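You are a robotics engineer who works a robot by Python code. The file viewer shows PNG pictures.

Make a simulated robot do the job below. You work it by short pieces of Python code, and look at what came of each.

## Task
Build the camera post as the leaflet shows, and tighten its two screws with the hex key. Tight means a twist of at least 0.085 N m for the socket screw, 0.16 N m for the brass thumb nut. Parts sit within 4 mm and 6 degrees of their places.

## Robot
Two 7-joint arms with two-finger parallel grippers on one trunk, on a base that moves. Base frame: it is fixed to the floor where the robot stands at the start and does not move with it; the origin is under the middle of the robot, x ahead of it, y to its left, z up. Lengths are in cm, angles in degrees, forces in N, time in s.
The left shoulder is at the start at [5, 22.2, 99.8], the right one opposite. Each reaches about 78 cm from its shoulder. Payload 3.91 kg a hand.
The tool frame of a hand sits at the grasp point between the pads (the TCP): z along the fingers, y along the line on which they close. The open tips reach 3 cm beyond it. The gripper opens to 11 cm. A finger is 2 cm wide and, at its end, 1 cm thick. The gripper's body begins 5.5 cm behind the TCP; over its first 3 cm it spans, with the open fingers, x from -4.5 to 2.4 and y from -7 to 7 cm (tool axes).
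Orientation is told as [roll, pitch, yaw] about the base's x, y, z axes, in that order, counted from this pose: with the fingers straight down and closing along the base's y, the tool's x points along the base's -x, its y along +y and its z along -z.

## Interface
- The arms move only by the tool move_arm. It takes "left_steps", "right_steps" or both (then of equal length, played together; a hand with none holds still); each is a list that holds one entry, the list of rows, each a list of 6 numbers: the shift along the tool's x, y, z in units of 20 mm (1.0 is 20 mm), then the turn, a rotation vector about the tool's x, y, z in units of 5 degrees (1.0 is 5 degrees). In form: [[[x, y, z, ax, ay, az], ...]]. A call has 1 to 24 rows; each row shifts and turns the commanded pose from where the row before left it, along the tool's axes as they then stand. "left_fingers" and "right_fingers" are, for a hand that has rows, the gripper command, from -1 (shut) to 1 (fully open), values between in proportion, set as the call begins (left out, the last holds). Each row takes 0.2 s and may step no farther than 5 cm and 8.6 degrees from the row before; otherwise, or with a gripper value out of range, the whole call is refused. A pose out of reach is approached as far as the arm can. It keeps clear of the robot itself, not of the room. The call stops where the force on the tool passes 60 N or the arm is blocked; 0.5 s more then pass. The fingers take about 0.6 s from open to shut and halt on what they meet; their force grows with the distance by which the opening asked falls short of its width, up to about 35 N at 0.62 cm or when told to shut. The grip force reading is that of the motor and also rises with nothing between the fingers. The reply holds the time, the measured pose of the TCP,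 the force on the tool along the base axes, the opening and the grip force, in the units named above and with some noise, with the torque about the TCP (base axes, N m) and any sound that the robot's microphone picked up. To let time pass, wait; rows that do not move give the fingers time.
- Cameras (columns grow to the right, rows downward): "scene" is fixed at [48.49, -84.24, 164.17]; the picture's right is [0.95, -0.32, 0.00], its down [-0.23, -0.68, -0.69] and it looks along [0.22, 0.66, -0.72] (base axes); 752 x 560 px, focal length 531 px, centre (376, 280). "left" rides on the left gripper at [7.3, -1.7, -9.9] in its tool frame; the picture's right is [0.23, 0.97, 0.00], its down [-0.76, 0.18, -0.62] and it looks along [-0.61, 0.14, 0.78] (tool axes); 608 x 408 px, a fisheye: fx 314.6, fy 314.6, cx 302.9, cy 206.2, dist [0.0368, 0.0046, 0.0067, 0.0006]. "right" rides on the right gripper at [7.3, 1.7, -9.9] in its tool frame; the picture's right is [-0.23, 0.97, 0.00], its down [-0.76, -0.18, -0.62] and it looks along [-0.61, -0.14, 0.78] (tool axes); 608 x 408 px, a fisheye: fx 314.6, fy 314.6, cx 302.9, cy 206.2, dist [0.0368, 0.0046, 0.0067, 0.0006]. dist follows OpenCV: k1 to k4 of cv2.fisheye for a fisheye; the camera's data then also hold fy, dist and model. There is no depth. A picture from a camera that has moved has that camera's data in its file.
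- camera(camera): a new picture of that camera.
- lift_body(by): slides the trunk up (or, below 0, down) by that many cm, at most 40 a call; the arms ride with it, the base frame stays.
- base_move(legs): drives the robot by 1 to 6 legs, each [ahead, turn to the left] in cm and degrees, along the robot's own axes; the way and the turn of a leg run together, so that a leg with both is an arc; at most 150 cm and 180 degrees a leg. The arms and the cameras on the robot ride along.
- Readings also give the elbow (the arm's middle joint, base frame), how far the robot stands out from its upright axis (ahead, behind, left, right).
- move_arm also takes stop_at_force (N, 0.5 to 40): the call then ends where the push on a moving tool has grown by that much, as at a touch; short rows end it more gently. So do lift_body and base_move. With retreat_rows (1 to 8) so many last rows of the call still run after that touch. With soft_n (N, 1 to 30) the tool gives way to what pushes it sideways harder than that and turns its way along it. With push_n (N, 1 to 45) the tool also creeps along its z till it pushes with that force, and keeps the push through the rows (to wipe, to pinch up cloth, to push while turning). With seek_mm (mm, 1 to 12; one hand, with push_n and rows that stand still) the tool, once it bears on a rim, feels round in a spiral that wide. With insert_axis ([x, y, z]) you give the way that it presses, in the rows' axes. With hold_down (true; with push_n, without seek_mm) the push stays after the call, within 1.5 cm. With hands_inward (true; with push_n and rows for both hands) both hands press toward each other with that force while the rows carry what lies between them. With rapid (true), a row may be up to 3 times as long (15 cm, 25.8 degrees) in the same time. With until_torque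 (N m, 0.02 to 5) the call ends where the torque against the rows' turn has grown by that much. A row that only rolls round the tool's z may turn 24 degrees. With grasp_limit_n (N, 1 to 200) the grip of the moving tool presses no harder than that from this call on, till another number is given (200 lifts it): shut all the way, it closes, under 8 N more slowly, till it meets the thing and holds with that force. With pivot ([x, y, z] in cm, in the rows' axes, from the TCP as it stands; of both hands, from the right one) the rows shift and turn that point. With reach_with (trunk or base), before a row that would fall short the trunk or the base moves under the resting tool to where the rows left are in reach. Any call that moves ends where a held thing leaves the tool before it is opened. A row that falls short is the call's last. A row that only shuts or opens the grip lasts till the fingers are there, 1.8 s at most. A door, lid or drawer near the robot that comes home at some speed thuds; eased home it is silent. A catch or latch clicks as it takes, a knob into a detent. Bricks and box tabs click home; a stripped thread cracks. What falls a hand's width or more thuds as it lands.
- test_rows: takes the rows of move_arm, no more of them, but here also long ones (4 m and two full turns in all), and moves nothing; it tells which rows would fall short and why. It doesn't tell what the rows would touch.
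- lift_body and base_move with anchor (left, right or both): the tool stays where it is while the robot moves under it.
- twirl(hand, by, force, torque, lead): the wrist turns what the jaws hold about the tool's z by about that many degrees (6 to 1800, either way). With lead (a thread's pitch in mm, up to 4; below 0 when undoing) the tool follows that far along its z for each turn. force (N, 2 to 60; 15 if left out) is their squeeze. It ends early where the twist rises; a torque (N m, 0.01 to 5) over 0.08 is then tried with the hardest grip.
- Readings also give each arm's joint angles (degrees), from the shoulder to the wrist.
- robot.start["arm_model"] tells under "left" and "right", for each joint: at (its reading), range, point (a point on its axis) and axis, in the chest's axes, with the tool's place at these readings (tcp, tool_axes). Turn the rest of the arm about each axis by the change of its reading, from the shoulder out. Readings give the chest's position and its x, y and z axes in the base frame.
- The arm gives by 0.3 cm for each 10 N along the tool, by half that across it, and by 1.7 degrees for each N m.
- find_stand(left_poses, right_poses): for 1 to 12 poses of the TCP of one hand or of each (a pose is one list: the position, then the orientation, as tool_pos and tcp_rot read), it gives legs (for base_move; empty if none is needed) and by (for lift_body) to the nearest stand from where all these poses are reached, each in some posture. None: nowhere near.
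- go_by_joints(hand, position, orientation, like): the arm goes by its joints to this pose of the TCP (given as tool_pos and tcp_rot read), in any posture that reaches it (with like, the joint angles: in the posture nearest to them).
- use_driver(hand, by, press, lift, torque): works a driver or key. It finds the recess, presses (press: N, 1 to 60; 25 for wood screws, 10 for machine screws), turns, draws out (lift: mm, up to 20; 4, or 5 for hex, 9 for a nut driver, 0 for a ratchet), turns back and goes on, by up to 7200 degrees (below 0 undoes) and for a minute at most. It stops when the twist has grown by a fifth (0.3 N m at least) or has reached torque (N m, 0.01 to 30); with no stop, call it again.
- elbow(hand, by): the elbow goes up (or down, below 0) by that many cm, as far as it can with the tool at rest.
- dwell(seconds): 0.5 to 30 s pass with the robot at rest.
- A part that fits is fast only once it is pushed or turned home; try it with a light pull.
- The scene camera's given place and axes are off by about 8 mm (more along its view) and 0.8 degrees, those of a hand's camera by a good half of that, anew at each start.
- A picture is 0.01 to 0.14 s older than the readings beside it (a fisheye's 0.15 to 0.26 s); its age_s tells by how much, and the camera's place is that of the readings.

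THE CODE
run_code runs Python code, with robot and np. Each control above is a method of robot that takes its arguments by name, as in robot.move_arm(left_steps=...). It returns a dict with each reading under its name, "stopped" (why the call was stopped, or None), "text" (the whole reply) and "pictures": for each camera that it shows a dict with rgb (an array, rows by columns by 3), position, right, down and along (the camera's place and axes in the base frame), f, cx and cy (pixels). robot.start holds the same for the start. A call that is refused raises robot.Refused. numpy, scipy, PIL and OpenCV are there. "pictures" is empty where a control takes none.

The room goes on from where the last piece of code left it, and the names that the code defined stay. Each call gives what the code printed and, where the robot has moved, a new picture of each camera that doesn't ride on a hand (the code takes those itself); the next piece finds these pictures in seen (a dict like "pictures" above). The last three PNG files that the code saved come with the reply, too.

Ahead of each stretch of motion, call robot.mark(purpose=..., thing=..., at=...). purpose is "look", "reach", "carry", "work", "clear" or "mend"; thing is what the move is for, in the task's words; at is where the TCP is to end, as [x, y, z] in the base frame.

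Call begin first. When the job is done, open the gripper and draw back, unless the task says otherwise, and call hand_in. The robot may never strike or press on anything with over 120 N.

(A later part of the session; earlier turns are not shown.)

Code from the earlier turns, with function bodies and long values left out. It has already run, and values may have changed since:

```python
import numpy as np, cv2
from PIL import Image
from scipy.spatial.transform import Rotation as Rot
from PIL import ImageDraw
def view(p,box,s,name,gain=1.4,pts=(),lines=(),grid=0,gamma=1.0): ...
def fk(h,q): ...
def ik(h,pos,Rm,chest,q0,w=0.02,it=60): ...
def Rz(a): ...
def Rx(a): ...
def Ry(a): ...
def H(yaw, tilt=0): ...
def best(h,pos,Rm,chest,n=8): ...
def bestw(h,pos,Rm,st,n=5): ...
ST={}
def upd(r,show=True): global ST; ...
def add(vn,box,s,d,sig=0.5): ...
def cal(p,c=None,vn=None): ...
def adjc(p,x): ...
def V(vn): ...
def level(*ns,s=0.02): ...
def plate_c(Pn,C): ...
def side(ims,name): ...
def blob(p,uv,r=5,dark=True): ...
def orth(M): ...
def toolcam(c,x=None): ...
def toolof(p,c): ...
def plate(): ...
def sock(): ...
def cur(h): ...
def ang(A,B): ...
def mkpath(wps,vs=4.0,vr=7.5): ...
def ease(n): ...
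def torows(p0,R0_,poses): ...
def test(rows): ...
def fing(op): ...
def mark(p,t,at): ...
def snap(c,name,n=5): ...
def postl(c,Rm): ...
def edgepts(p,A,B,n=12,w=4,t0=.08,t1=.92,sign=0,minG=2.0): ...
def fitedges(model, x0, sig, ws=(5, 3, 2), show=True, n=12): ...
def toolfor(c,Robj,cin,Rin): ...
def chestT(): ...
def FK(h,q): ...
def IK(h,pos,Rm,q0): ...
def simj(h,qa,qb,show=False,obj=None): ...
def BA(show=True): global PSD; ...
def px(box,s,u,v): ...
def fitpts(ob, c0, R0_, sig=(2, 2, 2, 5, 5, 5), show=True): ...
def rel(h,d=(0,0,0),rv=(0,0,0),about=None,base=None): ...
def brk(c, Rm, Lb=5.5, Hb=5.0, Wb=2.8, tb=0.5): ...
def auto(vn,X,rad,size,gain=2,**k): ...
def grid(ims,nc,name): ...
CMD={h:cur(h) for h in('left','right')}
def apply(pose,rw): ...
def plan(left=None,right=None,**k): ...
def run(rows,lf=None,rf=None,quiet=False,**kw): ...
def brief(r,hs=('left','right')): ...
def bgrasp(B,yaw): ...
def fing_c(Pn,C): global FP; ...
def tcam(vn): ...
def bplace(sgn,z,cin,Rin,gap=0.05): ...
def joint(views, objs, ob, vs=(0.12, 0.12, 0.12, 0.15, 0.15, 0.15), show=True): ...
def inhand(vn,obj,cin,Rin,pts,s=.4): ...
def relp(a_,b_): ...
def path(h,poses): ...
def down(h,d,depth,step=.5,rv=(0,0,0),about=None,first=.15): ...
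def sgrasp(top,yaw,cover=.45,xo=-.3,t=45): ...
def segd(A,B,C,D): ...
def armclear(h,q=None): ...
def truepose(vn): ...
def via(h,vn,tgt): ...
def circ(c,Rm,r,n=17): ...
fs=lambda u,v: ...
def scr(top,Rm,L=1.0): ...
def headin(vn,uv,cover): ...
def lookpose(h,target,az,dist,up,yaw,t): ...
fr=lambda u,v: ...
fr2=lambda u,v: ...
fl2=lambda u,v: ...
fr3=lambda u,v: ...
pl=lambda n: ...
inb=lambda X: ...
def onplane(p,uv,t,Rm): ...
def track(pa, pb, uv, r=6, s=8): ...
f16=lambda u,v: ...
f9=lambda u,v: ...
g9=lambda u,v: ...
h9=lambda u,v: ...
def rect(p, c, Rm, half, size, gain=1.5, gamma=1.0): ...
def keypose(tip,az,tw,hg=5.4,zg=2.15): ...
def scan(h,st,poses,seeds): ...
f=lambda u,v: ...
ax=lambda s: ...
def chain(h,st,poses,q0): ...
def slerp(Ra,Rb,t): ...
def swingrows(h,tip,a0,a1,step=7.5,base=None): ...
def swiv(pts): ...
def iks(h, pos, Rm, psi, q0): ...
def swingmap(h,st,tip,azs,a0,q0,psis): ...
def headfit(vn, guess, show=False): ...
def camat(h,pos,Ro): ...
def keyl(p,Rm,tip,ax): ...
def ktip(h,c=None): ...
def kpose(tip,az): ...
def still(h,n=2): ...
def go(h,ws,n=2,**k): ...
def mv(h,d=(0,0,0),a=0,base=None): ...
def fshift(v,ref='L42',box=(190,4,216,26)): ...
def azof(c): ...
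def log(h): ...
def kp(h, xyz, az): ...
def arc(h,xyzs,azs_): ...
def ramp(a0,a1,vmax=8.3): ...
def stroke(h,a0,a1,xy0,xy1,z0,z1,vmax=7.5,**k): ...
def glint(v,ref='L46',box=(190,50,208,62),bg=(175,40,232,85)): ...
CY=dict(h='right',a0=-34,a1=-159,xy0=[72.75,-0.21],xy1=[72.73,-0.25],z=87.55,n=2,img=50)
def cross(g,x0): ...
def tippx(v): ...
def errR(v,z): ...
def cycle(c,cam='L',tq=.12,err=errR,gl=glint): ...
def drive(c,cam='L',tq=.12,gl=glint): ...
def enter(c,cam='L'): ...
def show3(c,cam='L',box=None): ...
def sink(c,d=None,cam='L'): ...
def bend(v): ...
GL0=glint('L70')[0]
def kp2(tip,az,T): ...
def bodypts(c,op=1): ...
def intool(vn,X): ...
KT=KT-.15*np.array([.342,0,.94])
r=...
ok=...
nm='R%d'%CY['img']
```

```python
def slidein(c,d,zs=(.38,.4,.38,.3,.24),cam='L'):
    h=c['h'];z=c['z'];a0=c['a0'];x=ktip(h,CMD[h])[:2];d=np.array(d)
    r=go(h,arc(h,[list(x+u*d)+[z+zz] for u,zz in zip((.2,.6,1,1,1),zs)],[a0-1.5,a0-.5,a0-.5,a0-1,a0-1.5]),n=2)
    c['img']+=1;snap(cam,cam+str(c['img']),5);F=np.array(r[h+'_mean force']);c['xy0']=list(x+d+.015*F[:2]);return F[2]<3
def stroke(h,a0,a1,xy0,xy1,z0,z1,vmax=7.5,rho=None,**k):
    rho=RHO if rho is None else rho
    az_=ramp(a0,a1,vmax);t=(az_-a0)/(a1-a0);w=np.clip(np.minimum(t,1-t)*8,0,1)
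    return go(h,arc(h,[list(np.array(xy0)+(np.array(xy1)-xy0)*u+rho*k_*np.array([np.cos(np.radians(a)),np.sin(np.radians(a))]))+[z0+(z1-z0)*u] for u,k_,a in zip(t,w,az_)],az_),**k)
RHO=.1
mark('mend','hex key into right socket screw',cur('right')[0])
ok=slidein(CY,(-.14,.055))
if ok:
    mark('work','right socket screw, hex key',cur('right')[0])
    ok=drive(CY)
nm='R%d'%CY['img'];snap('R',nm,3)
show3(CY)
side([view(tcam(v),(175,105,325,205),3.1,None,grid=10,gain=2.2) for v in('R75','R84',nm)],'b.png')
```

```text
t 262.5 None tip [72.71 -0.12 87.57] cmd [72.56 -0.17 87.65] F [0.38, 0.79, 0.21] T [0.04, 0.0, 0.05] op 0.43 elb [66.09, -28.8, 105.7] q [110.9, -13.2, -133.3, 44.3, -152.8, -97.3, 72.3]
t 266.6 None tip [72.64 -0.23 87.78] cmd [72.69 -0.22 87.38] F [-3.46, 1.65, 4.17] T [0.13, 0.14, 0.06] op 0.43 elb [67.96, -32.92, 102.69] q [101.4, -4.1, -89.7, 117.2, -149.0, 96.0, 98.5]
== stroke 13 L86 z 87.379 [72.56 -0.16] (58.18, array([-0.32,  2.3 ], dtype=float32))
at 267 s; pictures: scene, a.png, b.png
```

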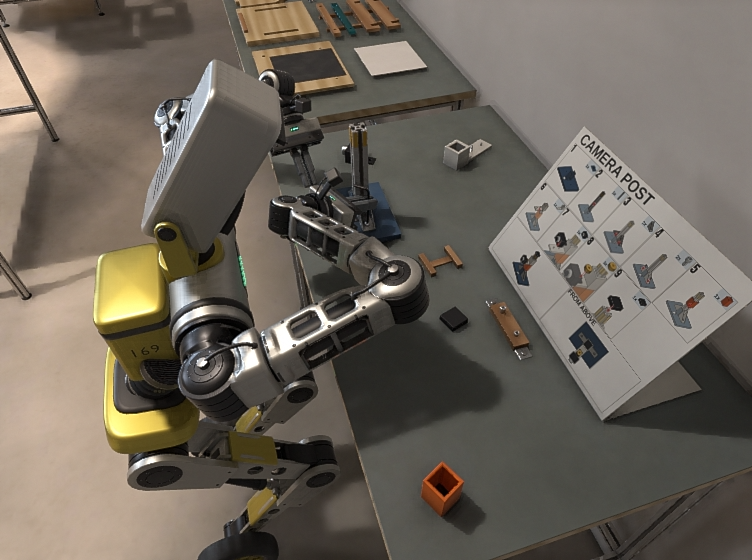

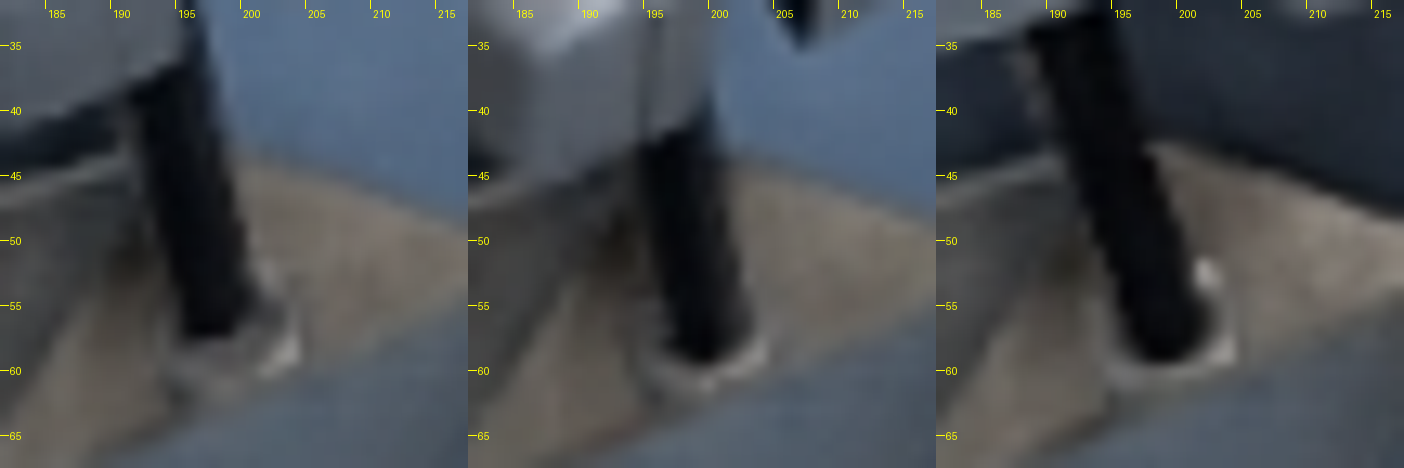

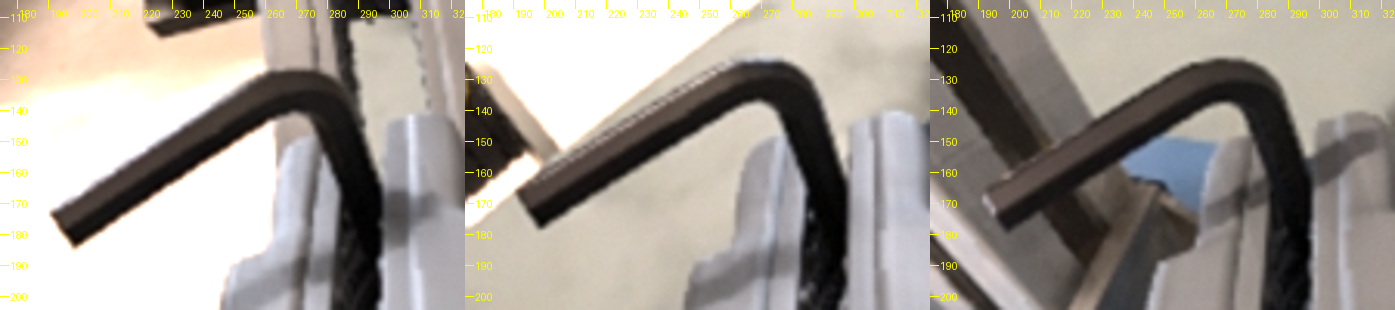

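```python
CY.update(xy1=[72.61,-0.21])
ok=True
for i in range(2):
    ok=ok and (enter(CY) or sink(CY)) and drive(CY)
nm='R%d'%CY['img'];snap('R',nm,3)
show3(CY)
side([view(tcam(v),(175,105,325,205),3.1,None,grid=10,gain=2.2) for v in('R75','R86',nm)],'b.png')
```

```text
t 272.3 None tip [72.68 -0.12 87.96] cmd [72.56 -0.16 87.7 ] F [0.77, 0.05, 7.27] T [0.03, 0.02, -0.01] op 0.43 elb [66.15, -28.7, 105.51] q [110.6, -13.5, -133.6, 43.6, -152.4, -98.1, 72.4]
not in L87
t 273.4 None tip [72.69 -0.11 87.96] cmd [72.59 -0.16 87.55] F [0.05, -0.46, 8.18] T [0.02, 0.12, 0.0] op 0.43 elb [66.12, -29.71, 107.0] q [112.5, -11.3, -133.6, 48.7, -151.5, -93.5, 72.3]
still not in L88
at 273 s; pictures: scene, a.png, b.png
```

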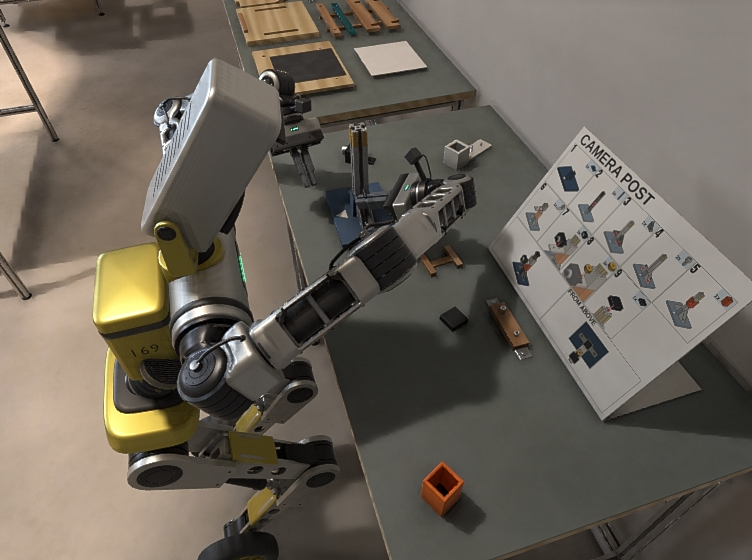

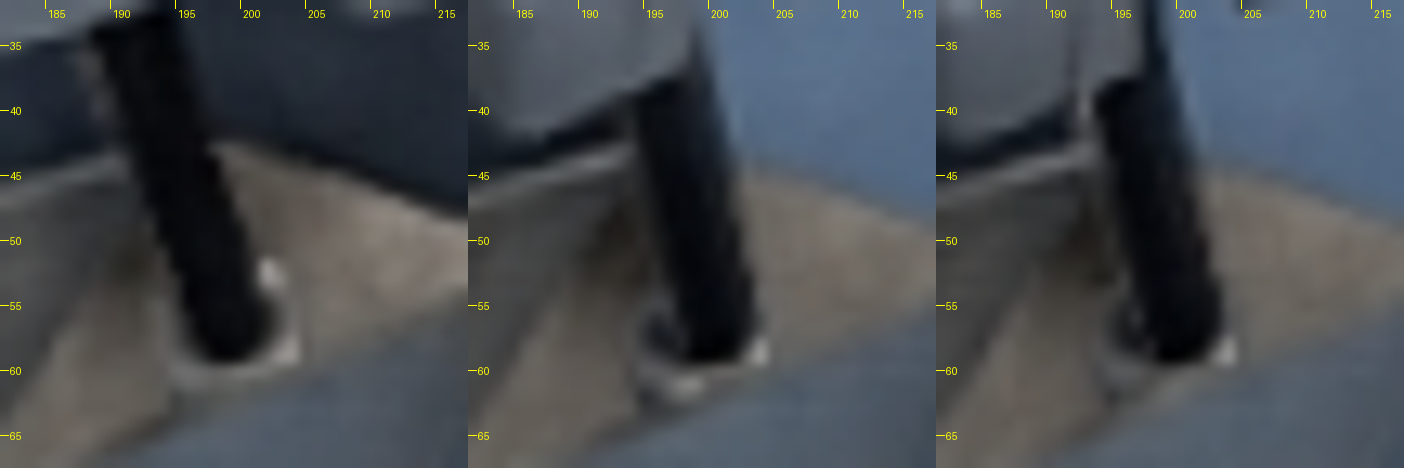

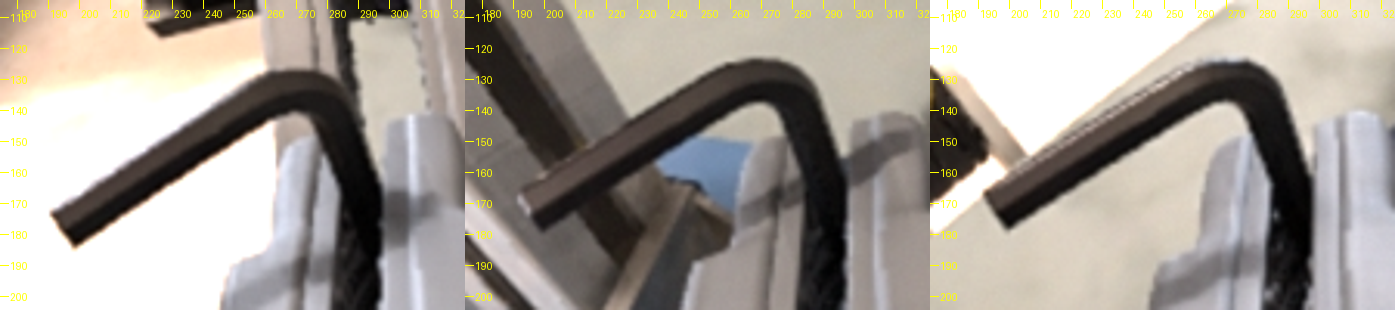

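```python
mark('mend','hex key into right socket screw',cur('right')[0])
ok=slidein(CY,(.105,.05),zs=(.42,.46,.44,.34,.26))
def twist(h):
    F=np.array(ST.get(h+'_mean force') or ST[h+'_wrist_force']);r_=(ktip(h)-cur(h)[0])/100;return round(ST[h+'_ft_torque'][2]-np.cross(r_,F)[2],3)
if ok:
    mark('work','right socket screw, hex key',cur('right')[0])
    ok=drive(CY);print('twist',twist('right'))
nm='R%d'%CY['img'];snap('R',nm,3)
show3(CY)
side([view(tcam(v),(175,105,325,205),3.1,None,grid=10,gain=2.2) for v in('R75','R86',nm)],'b.png')
```

```text
t 274.9 None tip [72.8  -0.3  87.57] cmd [72.7  -0.11 87.64] F [-0.99, -2.91, 2.33] T [-0.08, 0.11, 0.04] op 0.43 elb [66.2, -28.42, 105.39] q [110.0, -13.9, -133.8, 42.6, -152.7, -98.4, 72.7]
t 279.0 None tip [72.71 -0.18 87.6 ] cmd [72.61 -0.21 87.34] F [-0.48, -0.69, 6.91] T [-0.02, -0.05, 0.01] op 0.43 elb [67.54, -32.72, 102.72] q [101.6, -4.4, -89.7, 116.8, -148.7, 96.1, 98.4]
== stroke 14 L90 z 87.379 [72.68 -0.15] (58.98, array([-0.29,  2.27], dtype=float32))
twist 0.015
at 279 s; pictures: scene, a.png, b.png
```

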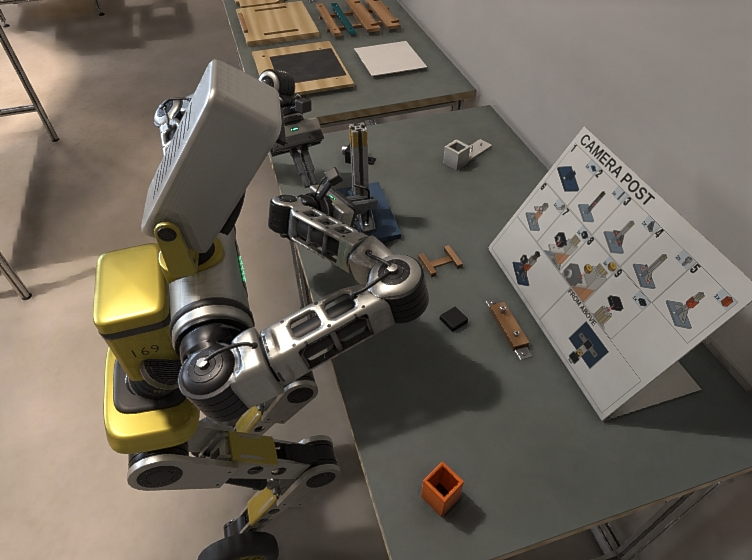

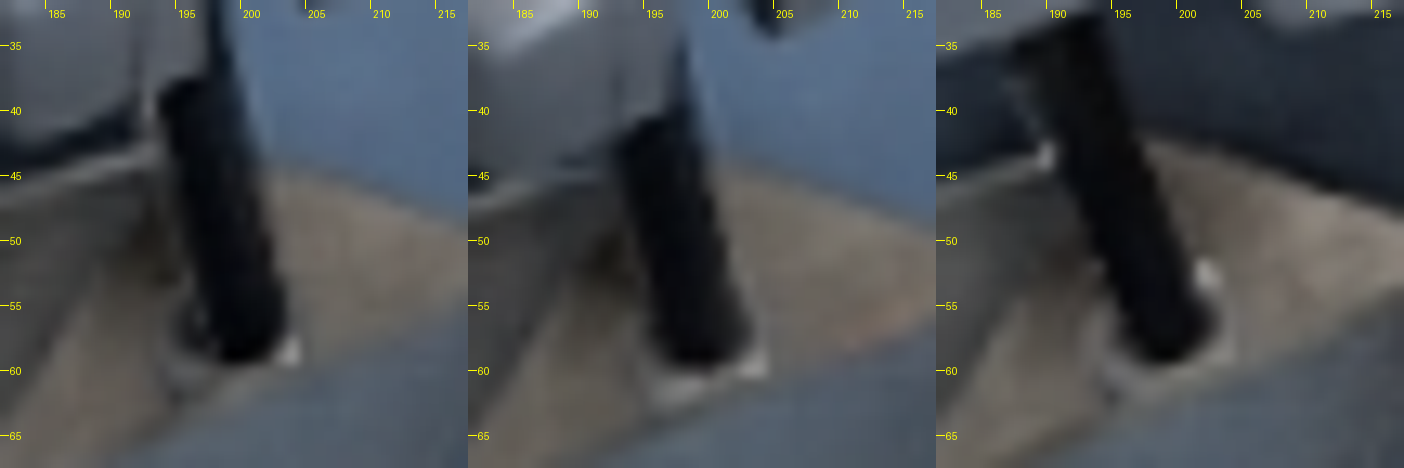

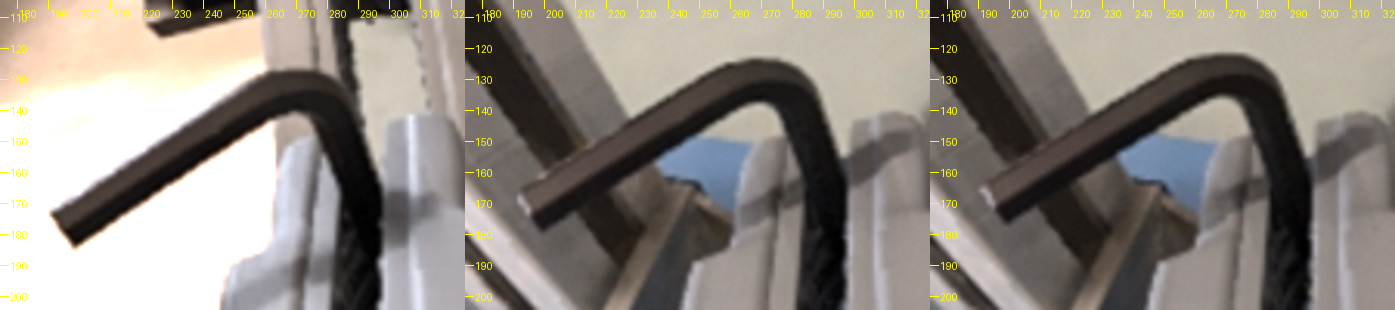

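```python
def arc(h,xyzs,azs_,dT=None):
    b=CMD[h];a0=azof(b);a0+=360*np.round((azs_[0]-a0)/360);out=[]
    for i,(x,a) in enumerate(zip(xyzs,azs_)):
        Rm=Rz(a-a0)@b[1]
        if dT is not None: Rm=Rm@Rot.from_rotvec([0,dT[i],0],degrees=True).as_matrix()
        out.append((np.array(x,float)-Rm@KT,Rm))
    return out
def back(c,dT=0,zp=.72,cam='L'):
    h=c['h'];a0,a1=c['a0'],c['a1'];z=c['z'];x0,x1=list(c['xy0']),list(c['xy1'])
    a1=azof(CMD[h]);a1+=360*np.round((c['a1']-a1)/360);x1=list(ktip(h,CMD[h])[:2])
    az_=ramp(a1,a0+1);n=len(az_);t=(az_-a1)/(a0+1-a1)
    xs=[x1+[z+.45],x1+[z+.95]]+[list(np.array(x1)+(np.array(x0)-x1)*u)+[z+zz] for u,zz in zip(t,[1.25]*(n-2)+[1.15,1.0])]+[x0+[z+zp+.12],x0+[z+zp]]
    r=go(h,arc(h,xs,[a1,a1]+list(az_)+[a0+.5,a0],[0,0]+list(dT*t)+[dT,dT]),n=2)
    c['img']+=1;snap(cam,cam+str(c['img']),5);return r
CY.update(xy0=[72.66,-0.19],z=87.40)
mark('work','right socket screw, hex key',cur('right')[0])
r=back(CY,4.5,.75)
show3(CY)
```

```text
t 283.7 None tip [72.9  -0.18 88.03] cmd [72.66 -0.19 88.15] F [-0.03, 0.05, 0.12] T [0.03, -0.01, -0.01] op 0.43 elb [66.74, -27.99, 103.53] q [105.9, -14.7, -130.8, 36.3, -153.2, -103.3, 74.9]
at 284 s; pictures: scene, a.png
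```

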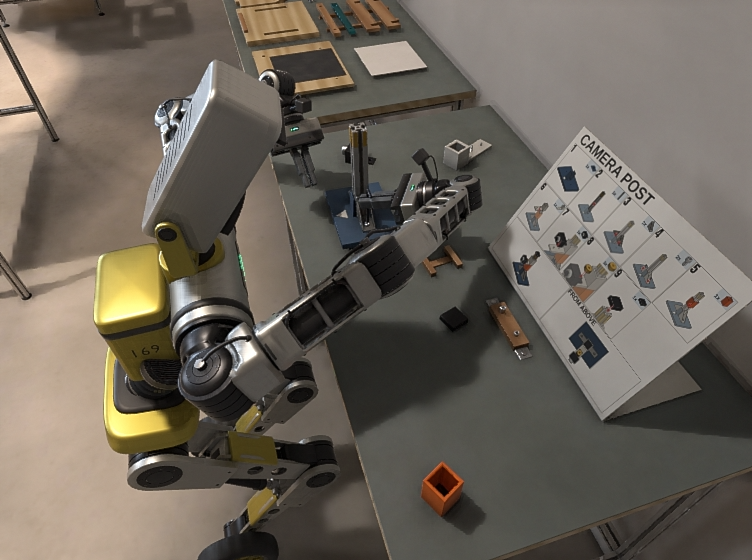

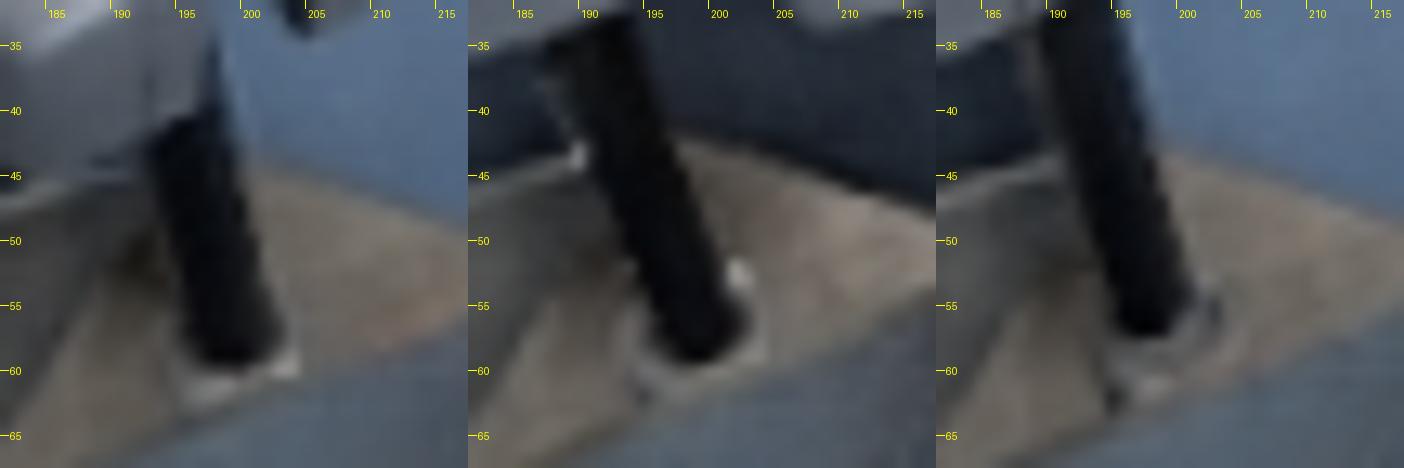

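```python
def setin(c,d,cam='L',zs=(.62,.5,.38,.28)):
    h=c['h'];z=c['z'];a0=c['a0'];x=list(ktip(h,CMD[h])[:2]+np.array(d))
    r=go(h,arc(h,[x+[z+zz] for zz in zs],[a0,a0-.5,a0-1,a0-1.5]),n=2)
    c['img']+=1;snap(cam,cam+str(c['img']),5);F=np.array(r[h+'_mean force'])
    if F[2]<3: c['xy0']=list(np.array(x)+.015*F[:2])
    return F[2]<3
RHO=.04
ok=setin(CY,(-.085,0))
if ok:
    ok=drive(CY);print('twist',twist('right'))
nm='R%d'%CY['img'];snap('R',nm,3)
show3(CY)
side([view(tcam(v),(175,105,325,205),3.1,None,grid=10,gain=2.2) for v in('R75','R90',nm)],'b.png')
```

```text
t 285.0 None tip [72.72  0.01 87.88] cmd [72.58 -0.19 87.68] F [0.67, -0.38, 6.56] T [0.05, 0.08, 0.02] op 0.43 elb [66.56, -28.76, 104.07] q [106.8, -13.0, -130.7, 40.5, -152.6, -100.0, 73.8]
at 285 s; pictures: scene, a.png, b.png
```

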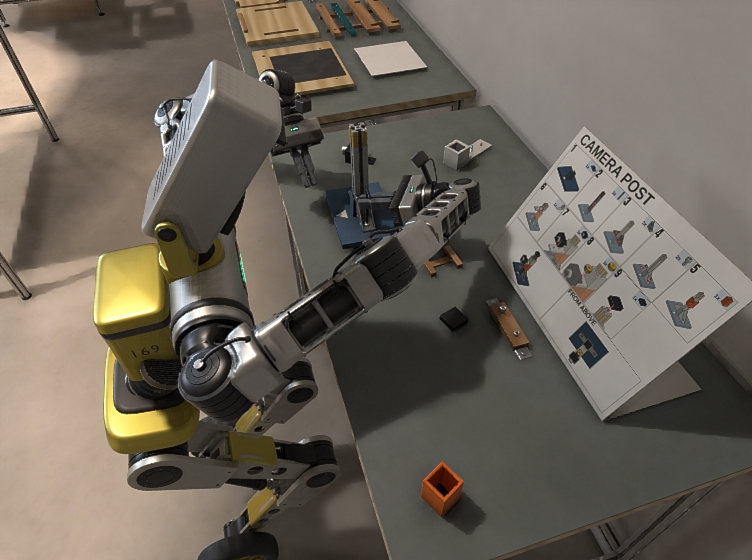

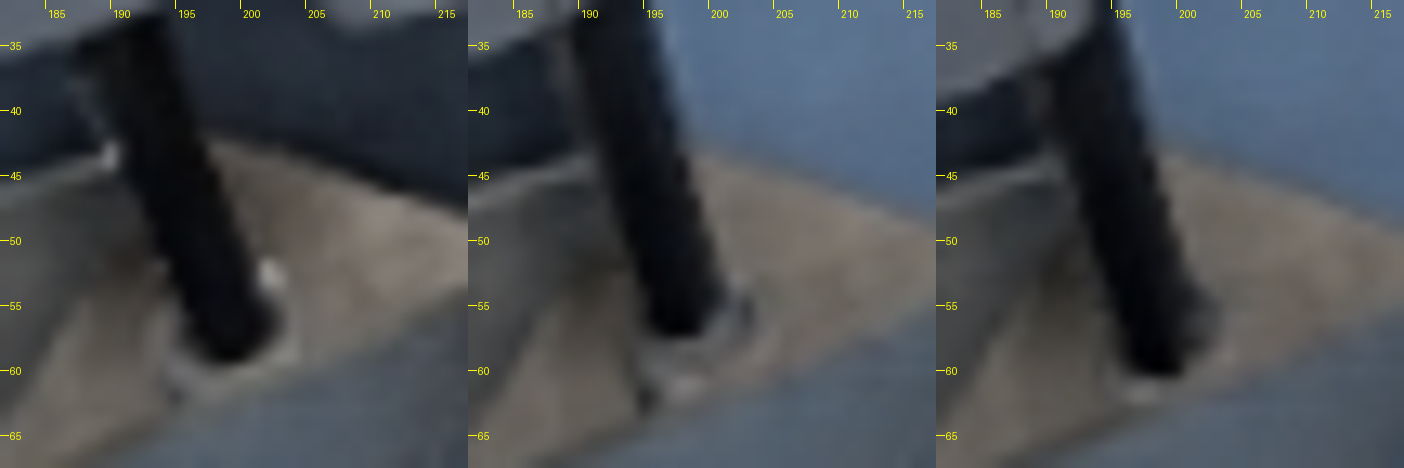

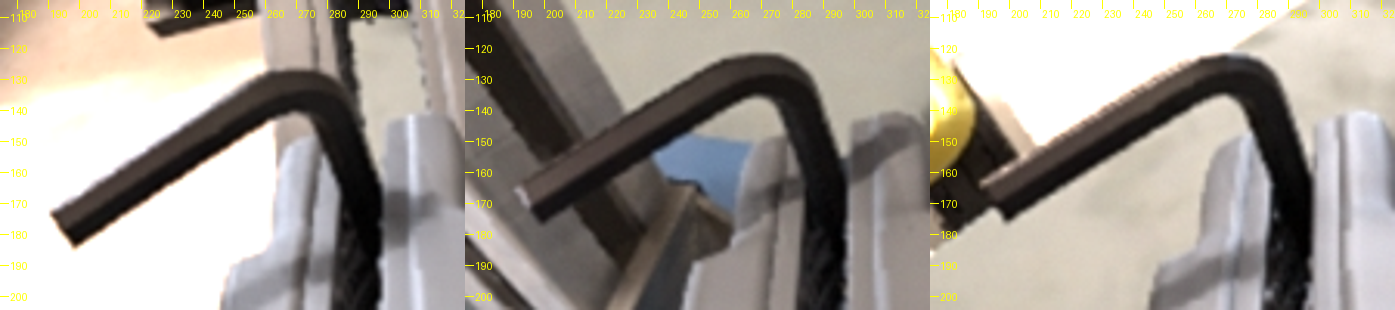

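```python
mark('mend','hex key into right socket screw',cur('right')[0])
ok=slidein(CY,(-.02,-.12),zs=(.4,.43,.42,.33,.26))
print(Rot.from_matrix(cur('right')[1]@CMD['right'][1].T).as_rotvec(degrees=True))
if ok:
    mark('work','right socket screw, hex key',cur('right')[0])
    ok=drive(CY);print('twist',twist('right'))
nm='R%d'%CY['img'];snap('R',nm,3)
show3(CY)
side([view(tcam(v),(175,105,325,205),3.1,None,grid=10,gain=2.2) for v in('R75','R90',nm)],'b.png')
```

```text
t 286.5 None tip [72.68 -0.27 87.63] cmd [72.56 -0.31 87.66] F [1.55, 0.21, 0.37] T [0.06, -0.07, -0.04] op 0.43 elb [66.56, -29.04, 103.92] q [107.1, -12.6, -130.8, 41.6, -153.0, -99.5, 73.3]
[0.03 0.23 0.09]
t 291.0 None tip [72.51 -0.18 87.54] cmd [72.61 -0.22 87.37] F [-1.43, -0.13, 7.58] T [0.0, 0.02, 0.02] op 0.43 elb [68.32, -32.6, 97.33] q [91.0, -5.0, -86.8, 118.9, -162.0, 102.0, 90.9]
== stroke 15 L94 z 87.408 [72.58 -0.31] (58.74, array([-0.13,  2.5 ], dtype=float32))
twist 0.015
at 291 s; pictures: scene, a.png, b.png
```

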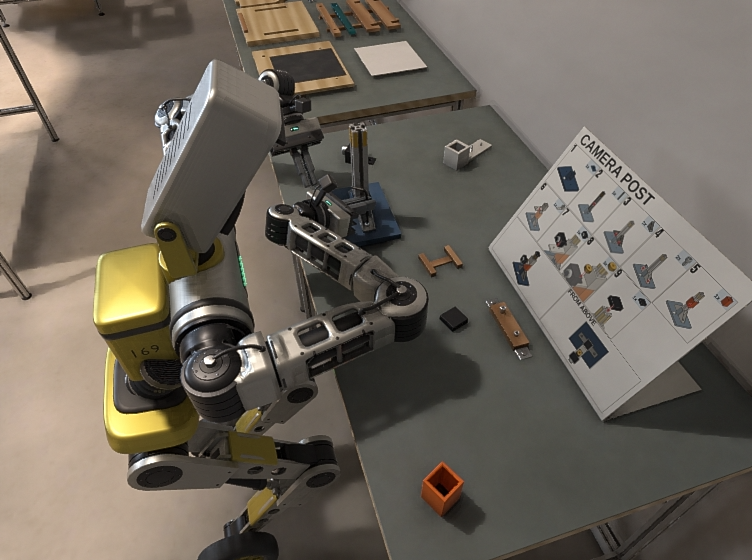

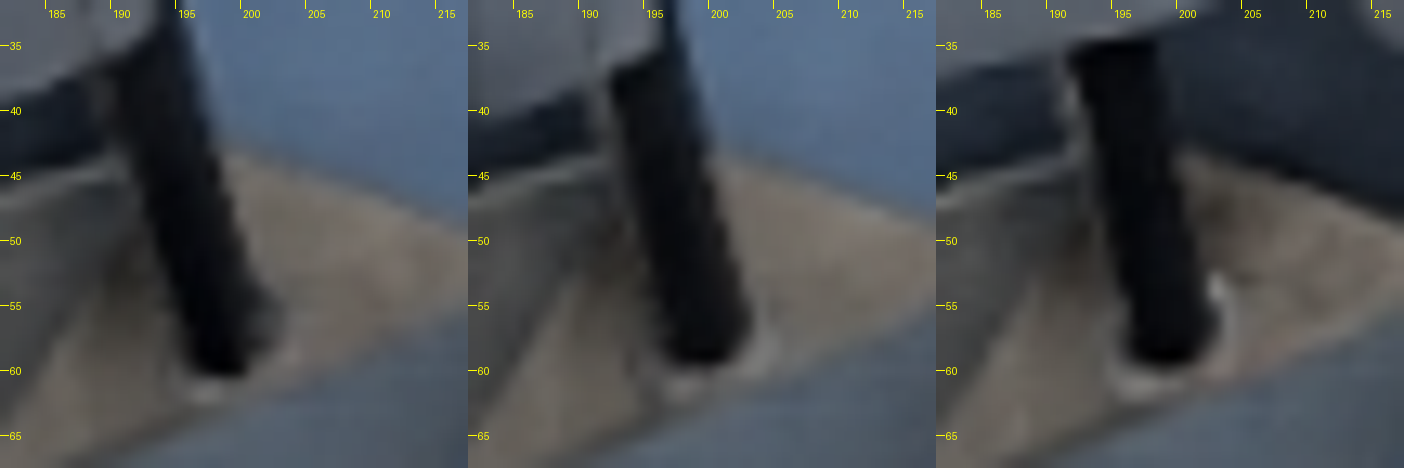

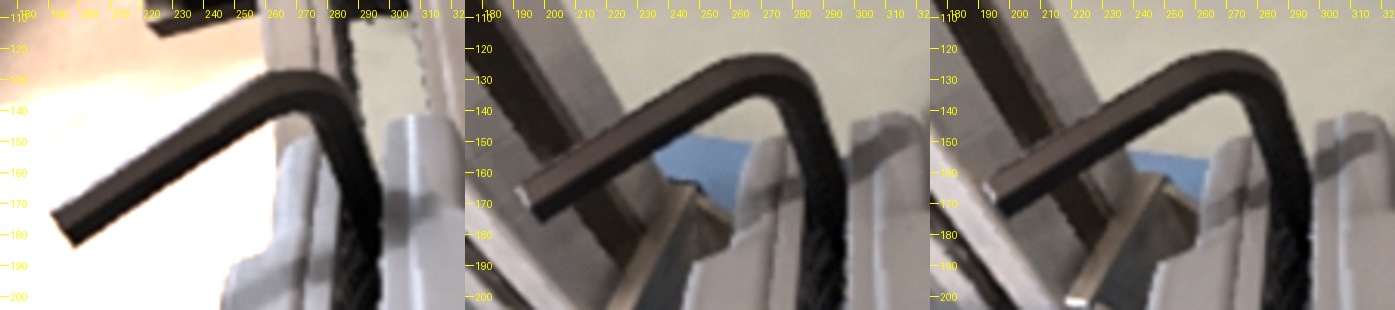

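```python
print([k for k in r if not k.startswith(('left','right'))]);print(r['text'][-400:])
def aligned(v,box=(186,44,212,68),s=16):
    def gm(n):
        g=np.log(V(n)['f32'].astype(np.float32).mean(2)+8);g=cv2.GaussianBlur(g,(0,0),.8);return np.hypot(cv2.Sobel(g,cv2.CV_32F,1,0),cv2.Sobel(g,cv2.CV_32F,0,1))
    m=np.zeros((408,608),np.uint8);m[66:100,172:228]=1;m[46:66,211:231]=1
    W=np.eye(2,3,dtype=np.float32);W[:,2]=glint(v)[1]-glint('L76')[1];W=cv2.findTransformECC(gm('L76'),gm(v),W,cv2.MOTION_TRANSLATION,(3,80,1e-6),m,1)[1]
    u=box[0]+(np.arange((box[2]-box[0])*s)+.5)/s-.5+W[0,2];w=box[1]+(np.arange((box[3]-box[1])*s)+.5)/s-.5+W[1,2]
    U,Wv=np.meshgrid(u.astype(np.float32),w.astype(np.float32));o=cv2.remap(V(v)['f32'].astype(np.float32),U,Wv,cv2.INTER_CUBIC)
    ref=V(v)['f32'][70:80,205:212].mean();im=Image.fromarray(np.clip((o/ref*100-20)*1.6,0,255).astype(np.uint8));d=ImageDraw.Draw(im);d.text((3,3),v,fill=(255,255,0))
    for yy in(52,56,60):d.line([(0,(yy-box[1]+.5)*s),(25,(yy-box[1]+.5)*s)],fill=(0,255,0));d.line([(im.width-25,(yy-box[1]+.5)*s),(im.width,(yy-box[1]+.5)*s)],fill=(0,255,0))
    return im
side([aligned(v) for v in('L41','L47','L76')],'a.png');side([aligned(v) for v in('L83','L87','L91')],'b.png');side([aligned(v) for v in('L79','L82','L86','L90','L94')],'c.png')
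```

```text
['stopped', 'text', 'time', 'trunk travel left (down, up)', 'robot x, y, heading', 'stands out', 'chest position', 'chest axes', 'pictures']
angles: [105.9, -14.7, -130.8, 36.3, -153.2, -103.3, 74.9]
right_elbow: [66.74, -27.99, 103.53]
right joints allow a turn about the tool's z of: [100.0, -250.0]
trunk travel left (down, up): [-21.1, 27.1]
robot x, y, heading: [34.32, -14.05, -1.0]
stands out: [60.2, 29.3, 58.3, 29.3]
chest position: [33.98, -14.21, 96.83]
chest axes: [[0.9999, -0.0169, 0.0], [0.0169, 0.9999, 0.0], [0.0, 0.0, 1.0]]
at 291 s; pictures: a.png, b.png
```

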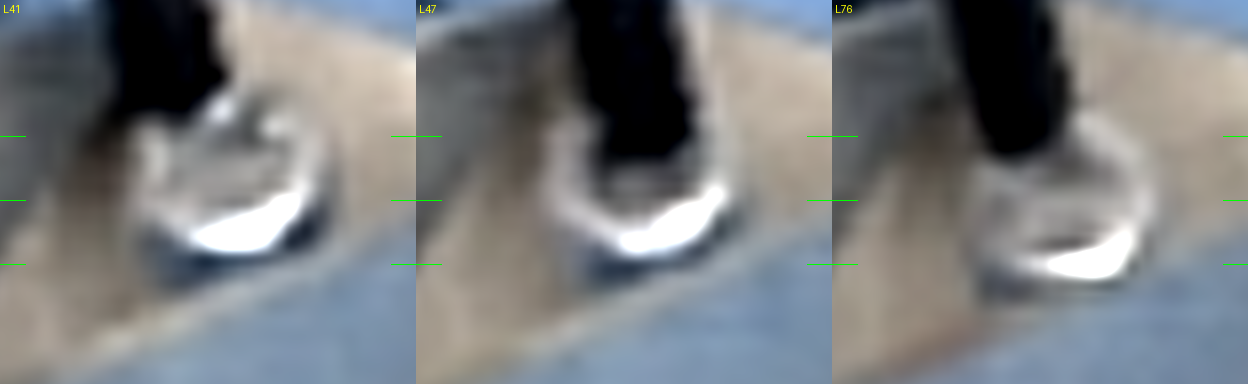

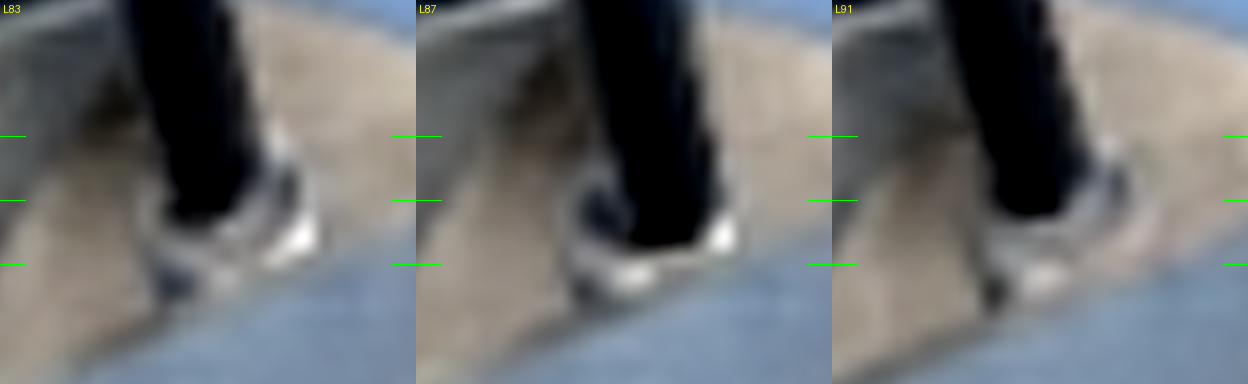

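```python
CY.update(xy0=[72.59,-0.27],xy1=[72.58,-0.22],z=87.43)
r=back(CY,-1.5,.68)
side([aligned(v) for v in('L87','L91','L%d'%CY['img'])],'b.png')
```

```text
t 295.6 None tip [72.74 -0.17 88.05] cmd [72.59 -0.27 88.11] F [0.29, -0.02, 0.12] T [0.03, 0.0, -0.03] op 0.43 elb [66.55, -28.37, 104.17] q [106.9, -14.0, -130.5, 38.9, -154.5, -101.3, 74.0]
at 296 s; pictures: scene, b.png
```

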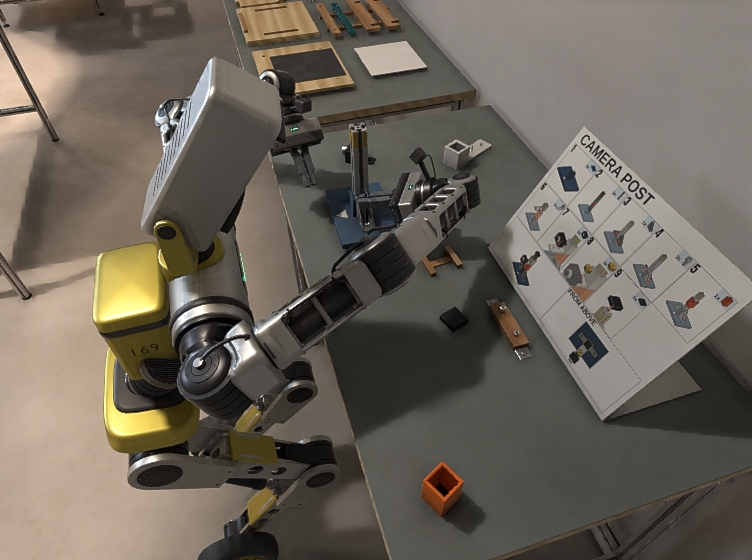

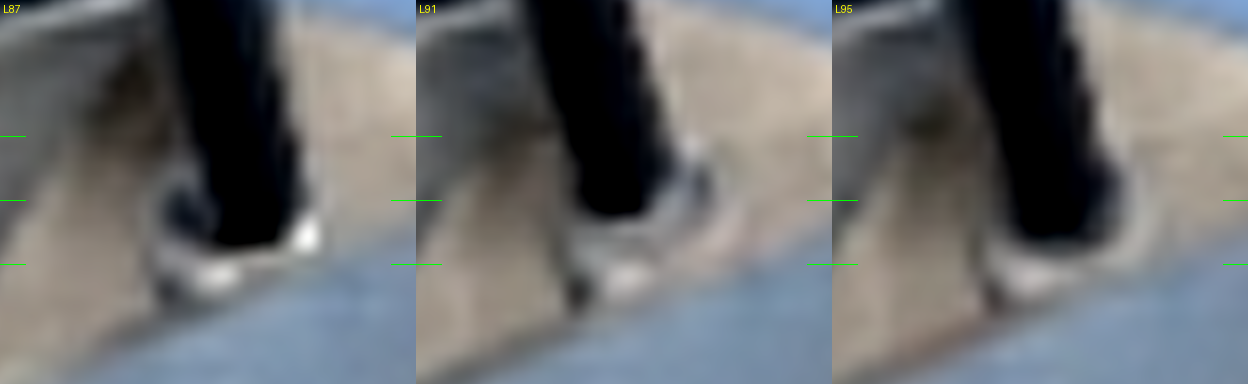

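```python
ok=setin(CY,(-.01,-.07),zs=(.56,.45,.35,.27))
print('twist',twist('right'))
if ok:
    x=list(CY['xy0']);a=azof(CMD['right'])
    for k in range(1,5):
        r=go('right',arc('right',[x+[87.58]]*2,[a-10*k+5,a-10*k]),n=2,until_torque=.12);print('   az',round(azof(cur('right')),1),'twist',twist('right'))
        if r['stopped'] or twist('right')>.07:break
    CY['img']+=1;snap('L','L%d'%CY['img'])
nm='R%d'%CY['img'];snap('R',nm,3)
show3(CY)
side([view(tcam(v),(175,105,325,205),3.1,None,grid=10,gain=2.2) for v in('R75','R94',nm)],'b.png')
```

```text
t 296.9 None tip [72.85 -0.21 87.7 ] cmd [72.58 -0.34 87.7 ] F [-0.19, -0.08, 0.45] T [-0.05, -0.02, 0.0] op 0.43 elb [66.69, -29.05, 104.57] q [107.5, -12.8, -130.7, 41.7, -154.3, -98.9, 73.3]
twist -0.002
t 297.9 None tip [72.78 -0.26 87.67] cmd [72.58 -0.34 87.58] F [0.55, 0.21, 0.12] T [0.01, -0.01, 0.01] op 0.43 elb [66.5, -32.63, 107.49] q [113.1, -5.4, -130.8, 58.5, -151.5, -83.6, 72.2]
   az -44.7 twist 0.017
t 298.8 None tip [72.76 -0.25 87.53] cmd [72.58 -0.34 87.58] F [0.94, -1.24, 0.06] T [-0.05, -0.02, 0.02] op 0.43 elb [65.96, -36.11, 109.77] q [117.4, 0.6, -130.9, 71.9, -148.1, -69.6, 70.6]
   az -54.6 twist 0.02
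t 299.7 None tip [72.78 -0.22 87.41] cmd [72.58 -0.34 87.58] F [-0.04, 0.29, 0.01] T [0.06, 0.02, 0.02] op 0.43 elb [65.1, -38.69, 111.18] q [120.8, 5.9, -130.4, 83.7, -143.6, -55.6, 68.5]
   az -64.7 twist 0.021
t 300.6 None tip [72.75 -0.39 87.47] cmd [72.58 -0.34 87.58] F [0.18, -0.08, 0.33] T [-0.02, 0.03, -0.02] op 0.43 elb [64.15, -40.97, 112.35] q [123.0, 10.3, -128.9, 93.8, -138.2, -41.6, 65.7]
   az -74.8 twist -0.018
at 301 s; pictures: scene, a.png, b.png
```

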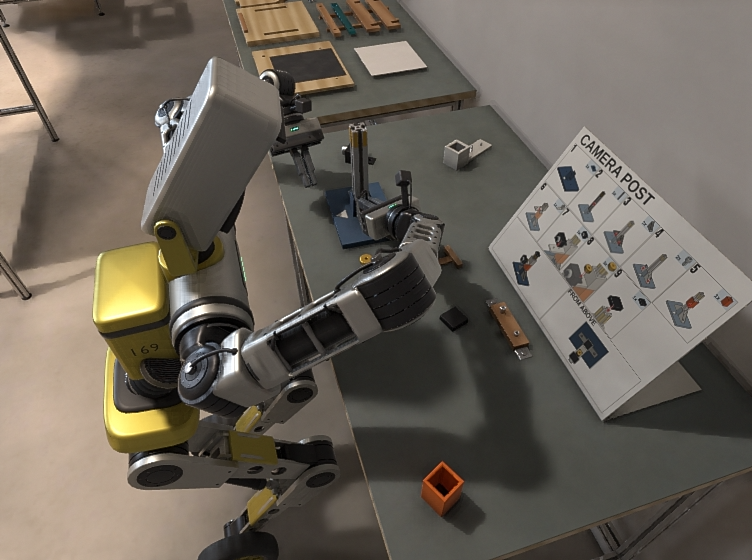

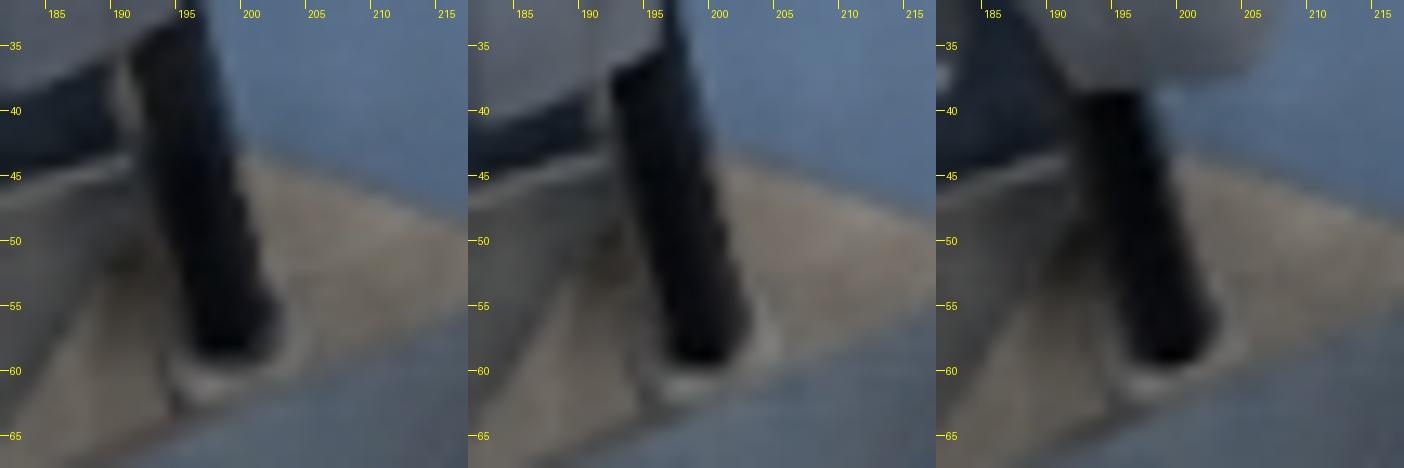

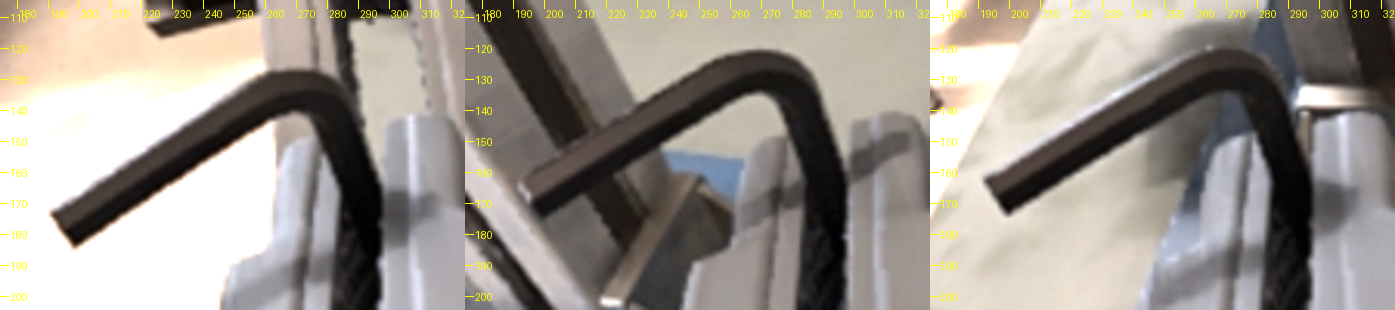

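```python
def warp(v,ref='L76'):
    def gm(n):
        g=np.log(V(n)['f32'].astype(np.float32).mean(2)+8);g=cv2.GaussianBlur(g,(0,0),.8);return np.hypot(cv2.Sobel(g,cv2.CV_32F,1,0),cv2.Sobel(g,cv2.CV_32F,0,1))
    m=np.zeros((408,608),np.uint8);m[66:100,172:228]=1;m[46:66,211:231]=1
    W=np.eye(2,3,dtype=np.float32);W[:,2]=glint(v)[1]-glint(ref)[1];return cv2.findTransformECC(gm(ref),gm(v),W,cv2.MOTION_TRANSLATION,(3,80,1e-6),m,1)[1][:,2]
vs=['L46','L50','L53','L57','L60','L62','L64','L66','L68','L70','L79','L82','L86','L90','L94','L97']
for i,v in enumerate(vs):
    w=warp(v);g=V(v)['f32'].astype(float).mean(2);ref=g[70:80,205:212].mean();col=g[50:66,198:201].mean(1)/ref
    j=np.argmax(col>.62);print(i+1,v,np.round(w,2),round(50+j-1+(.62-col[j-1])/(col[j]-col[j-1])-w[1],2),np.round(col[j-2:j+4],2))
ims=[aligned(v,(188,46,210,68),11) for v in vs[4:]]
side(ims[:6],'a.png');side(ims[6:],'b.png')
```

```text
1 L46 [-0.67 -1.41] 55.52 [0.14 0.49 1.6  2.51 1.48 0.88]
2 L50 [ 0.56 -0.21] 55.38 [0.13 0.44 1.54 2.82 1.23 0.89]
3 L53 [-0.76 -0.22] 55.74 [0.1  0.25 0.96 1.99 2.04 0.81]
4 L57 [ 0.82 -0.04] 56.13 [0.14 0.52 1.71 3.38 0.96 0.71]
5 L60 [-1.16 -1.3 ] 56.63 [0.12 0.32 1.22 2.39 2.12 0.97]
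6 L62 [-0.31 -1.19] 56.96 [0.12 0.18 0.75 1.88 2.12 0.89]
7 L64 [-0.99 -1.48] 57.56 [0.11 0.53 1.74 3.25 0.87 0.92]
8 L66 [-0.8  -1.16] 57.33 [0.16 0.43 1.61 2.84 1.14 1.  ]
9 L68 [ 0.27 -0.82] 57.19 [0.11 0.3  1.16 1.74 2.02 1.3 ]
10 L70 [-0.2 -1.2] 57.37 [0.11 0.41 1.66 3.   1.24 1.31]
11 L79 [0.78 0.42] 58.97 [0.07 0.24 1.21 2.39 1.67 1.05]
12 L82 [-1.45  0.01] 59.46 [0.16 0.18 1.1  2.36 1.76 1.13]
13 L86 [-0.13 -0.25] 59.64 [0.1  0.24 1.21 1.18 1.06 1.09]
14 L90 [-0.11 -0.36] 59.8 [0.14 0.23 1.13 1.34 1.27 1.17]
15 L94 [ 0.04 -0.26] 60.08 [0.1  0.07 0.74 1.3  1.1  0.96]
16 L97 [-0.55  0.24] 59.48 [0.16 0.15 0.8  1.25 1.12 1.02]
at 301 s; pictures: a.png, b.png
```

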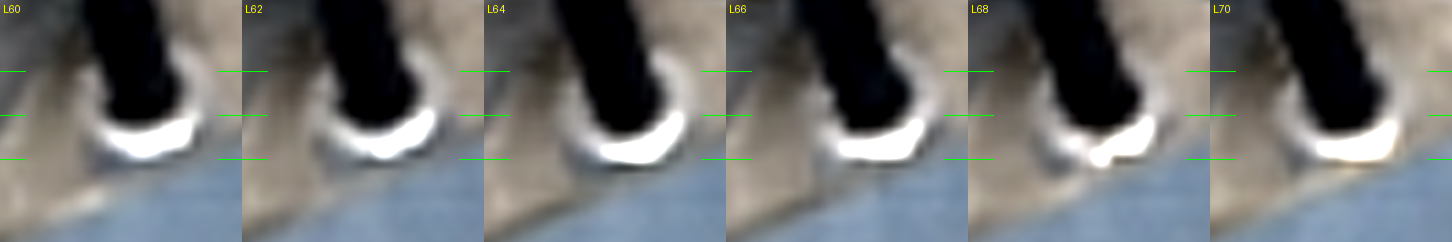

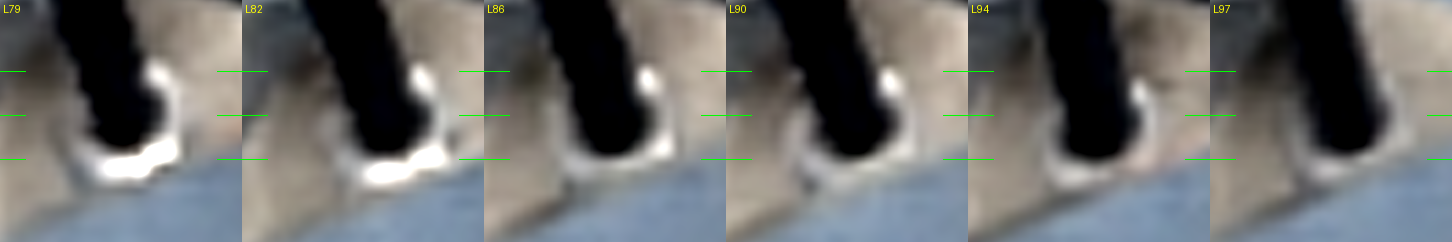

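```python
a=azof(CMD['right'])
r=stroke('right',a,-159,[72.59,-.33],CY['xy1'],87.5,87.44,n=2,until_torque=.08,rho=0)
CY['n']+=1;CY['img']+=1;snap('L','L%d'%CY['img']);print('twist',twist('right'),azof(cur('right')))
if not r['stopped']:
    CY.update(xy0=[72.59,-.33],z=87.44);r=back(CY,0,.62)
side([aligned(v) for v in('L95','L%d'%(CY['img']-1),'L%d'%CY['img'])],'b.png')
```

```text
t 304.0 stopped in row 14 (right hand): the torque grew by the amount asked; the commanded pose is now the measured one tip [72.61 -0.2  87.6 ] cmd [72.61 -0.2  87.6 ] F None T [0.04, -0.04, 0.06] op 0.42 elb [68.03, -32.58, 99.99] q [95.6, -4.6, -88.7, 118.4, -156.8, 99.6, 95.0]
twist 0.048 -158.61421454902418
at 304 s; pictures: scene, b.png
```

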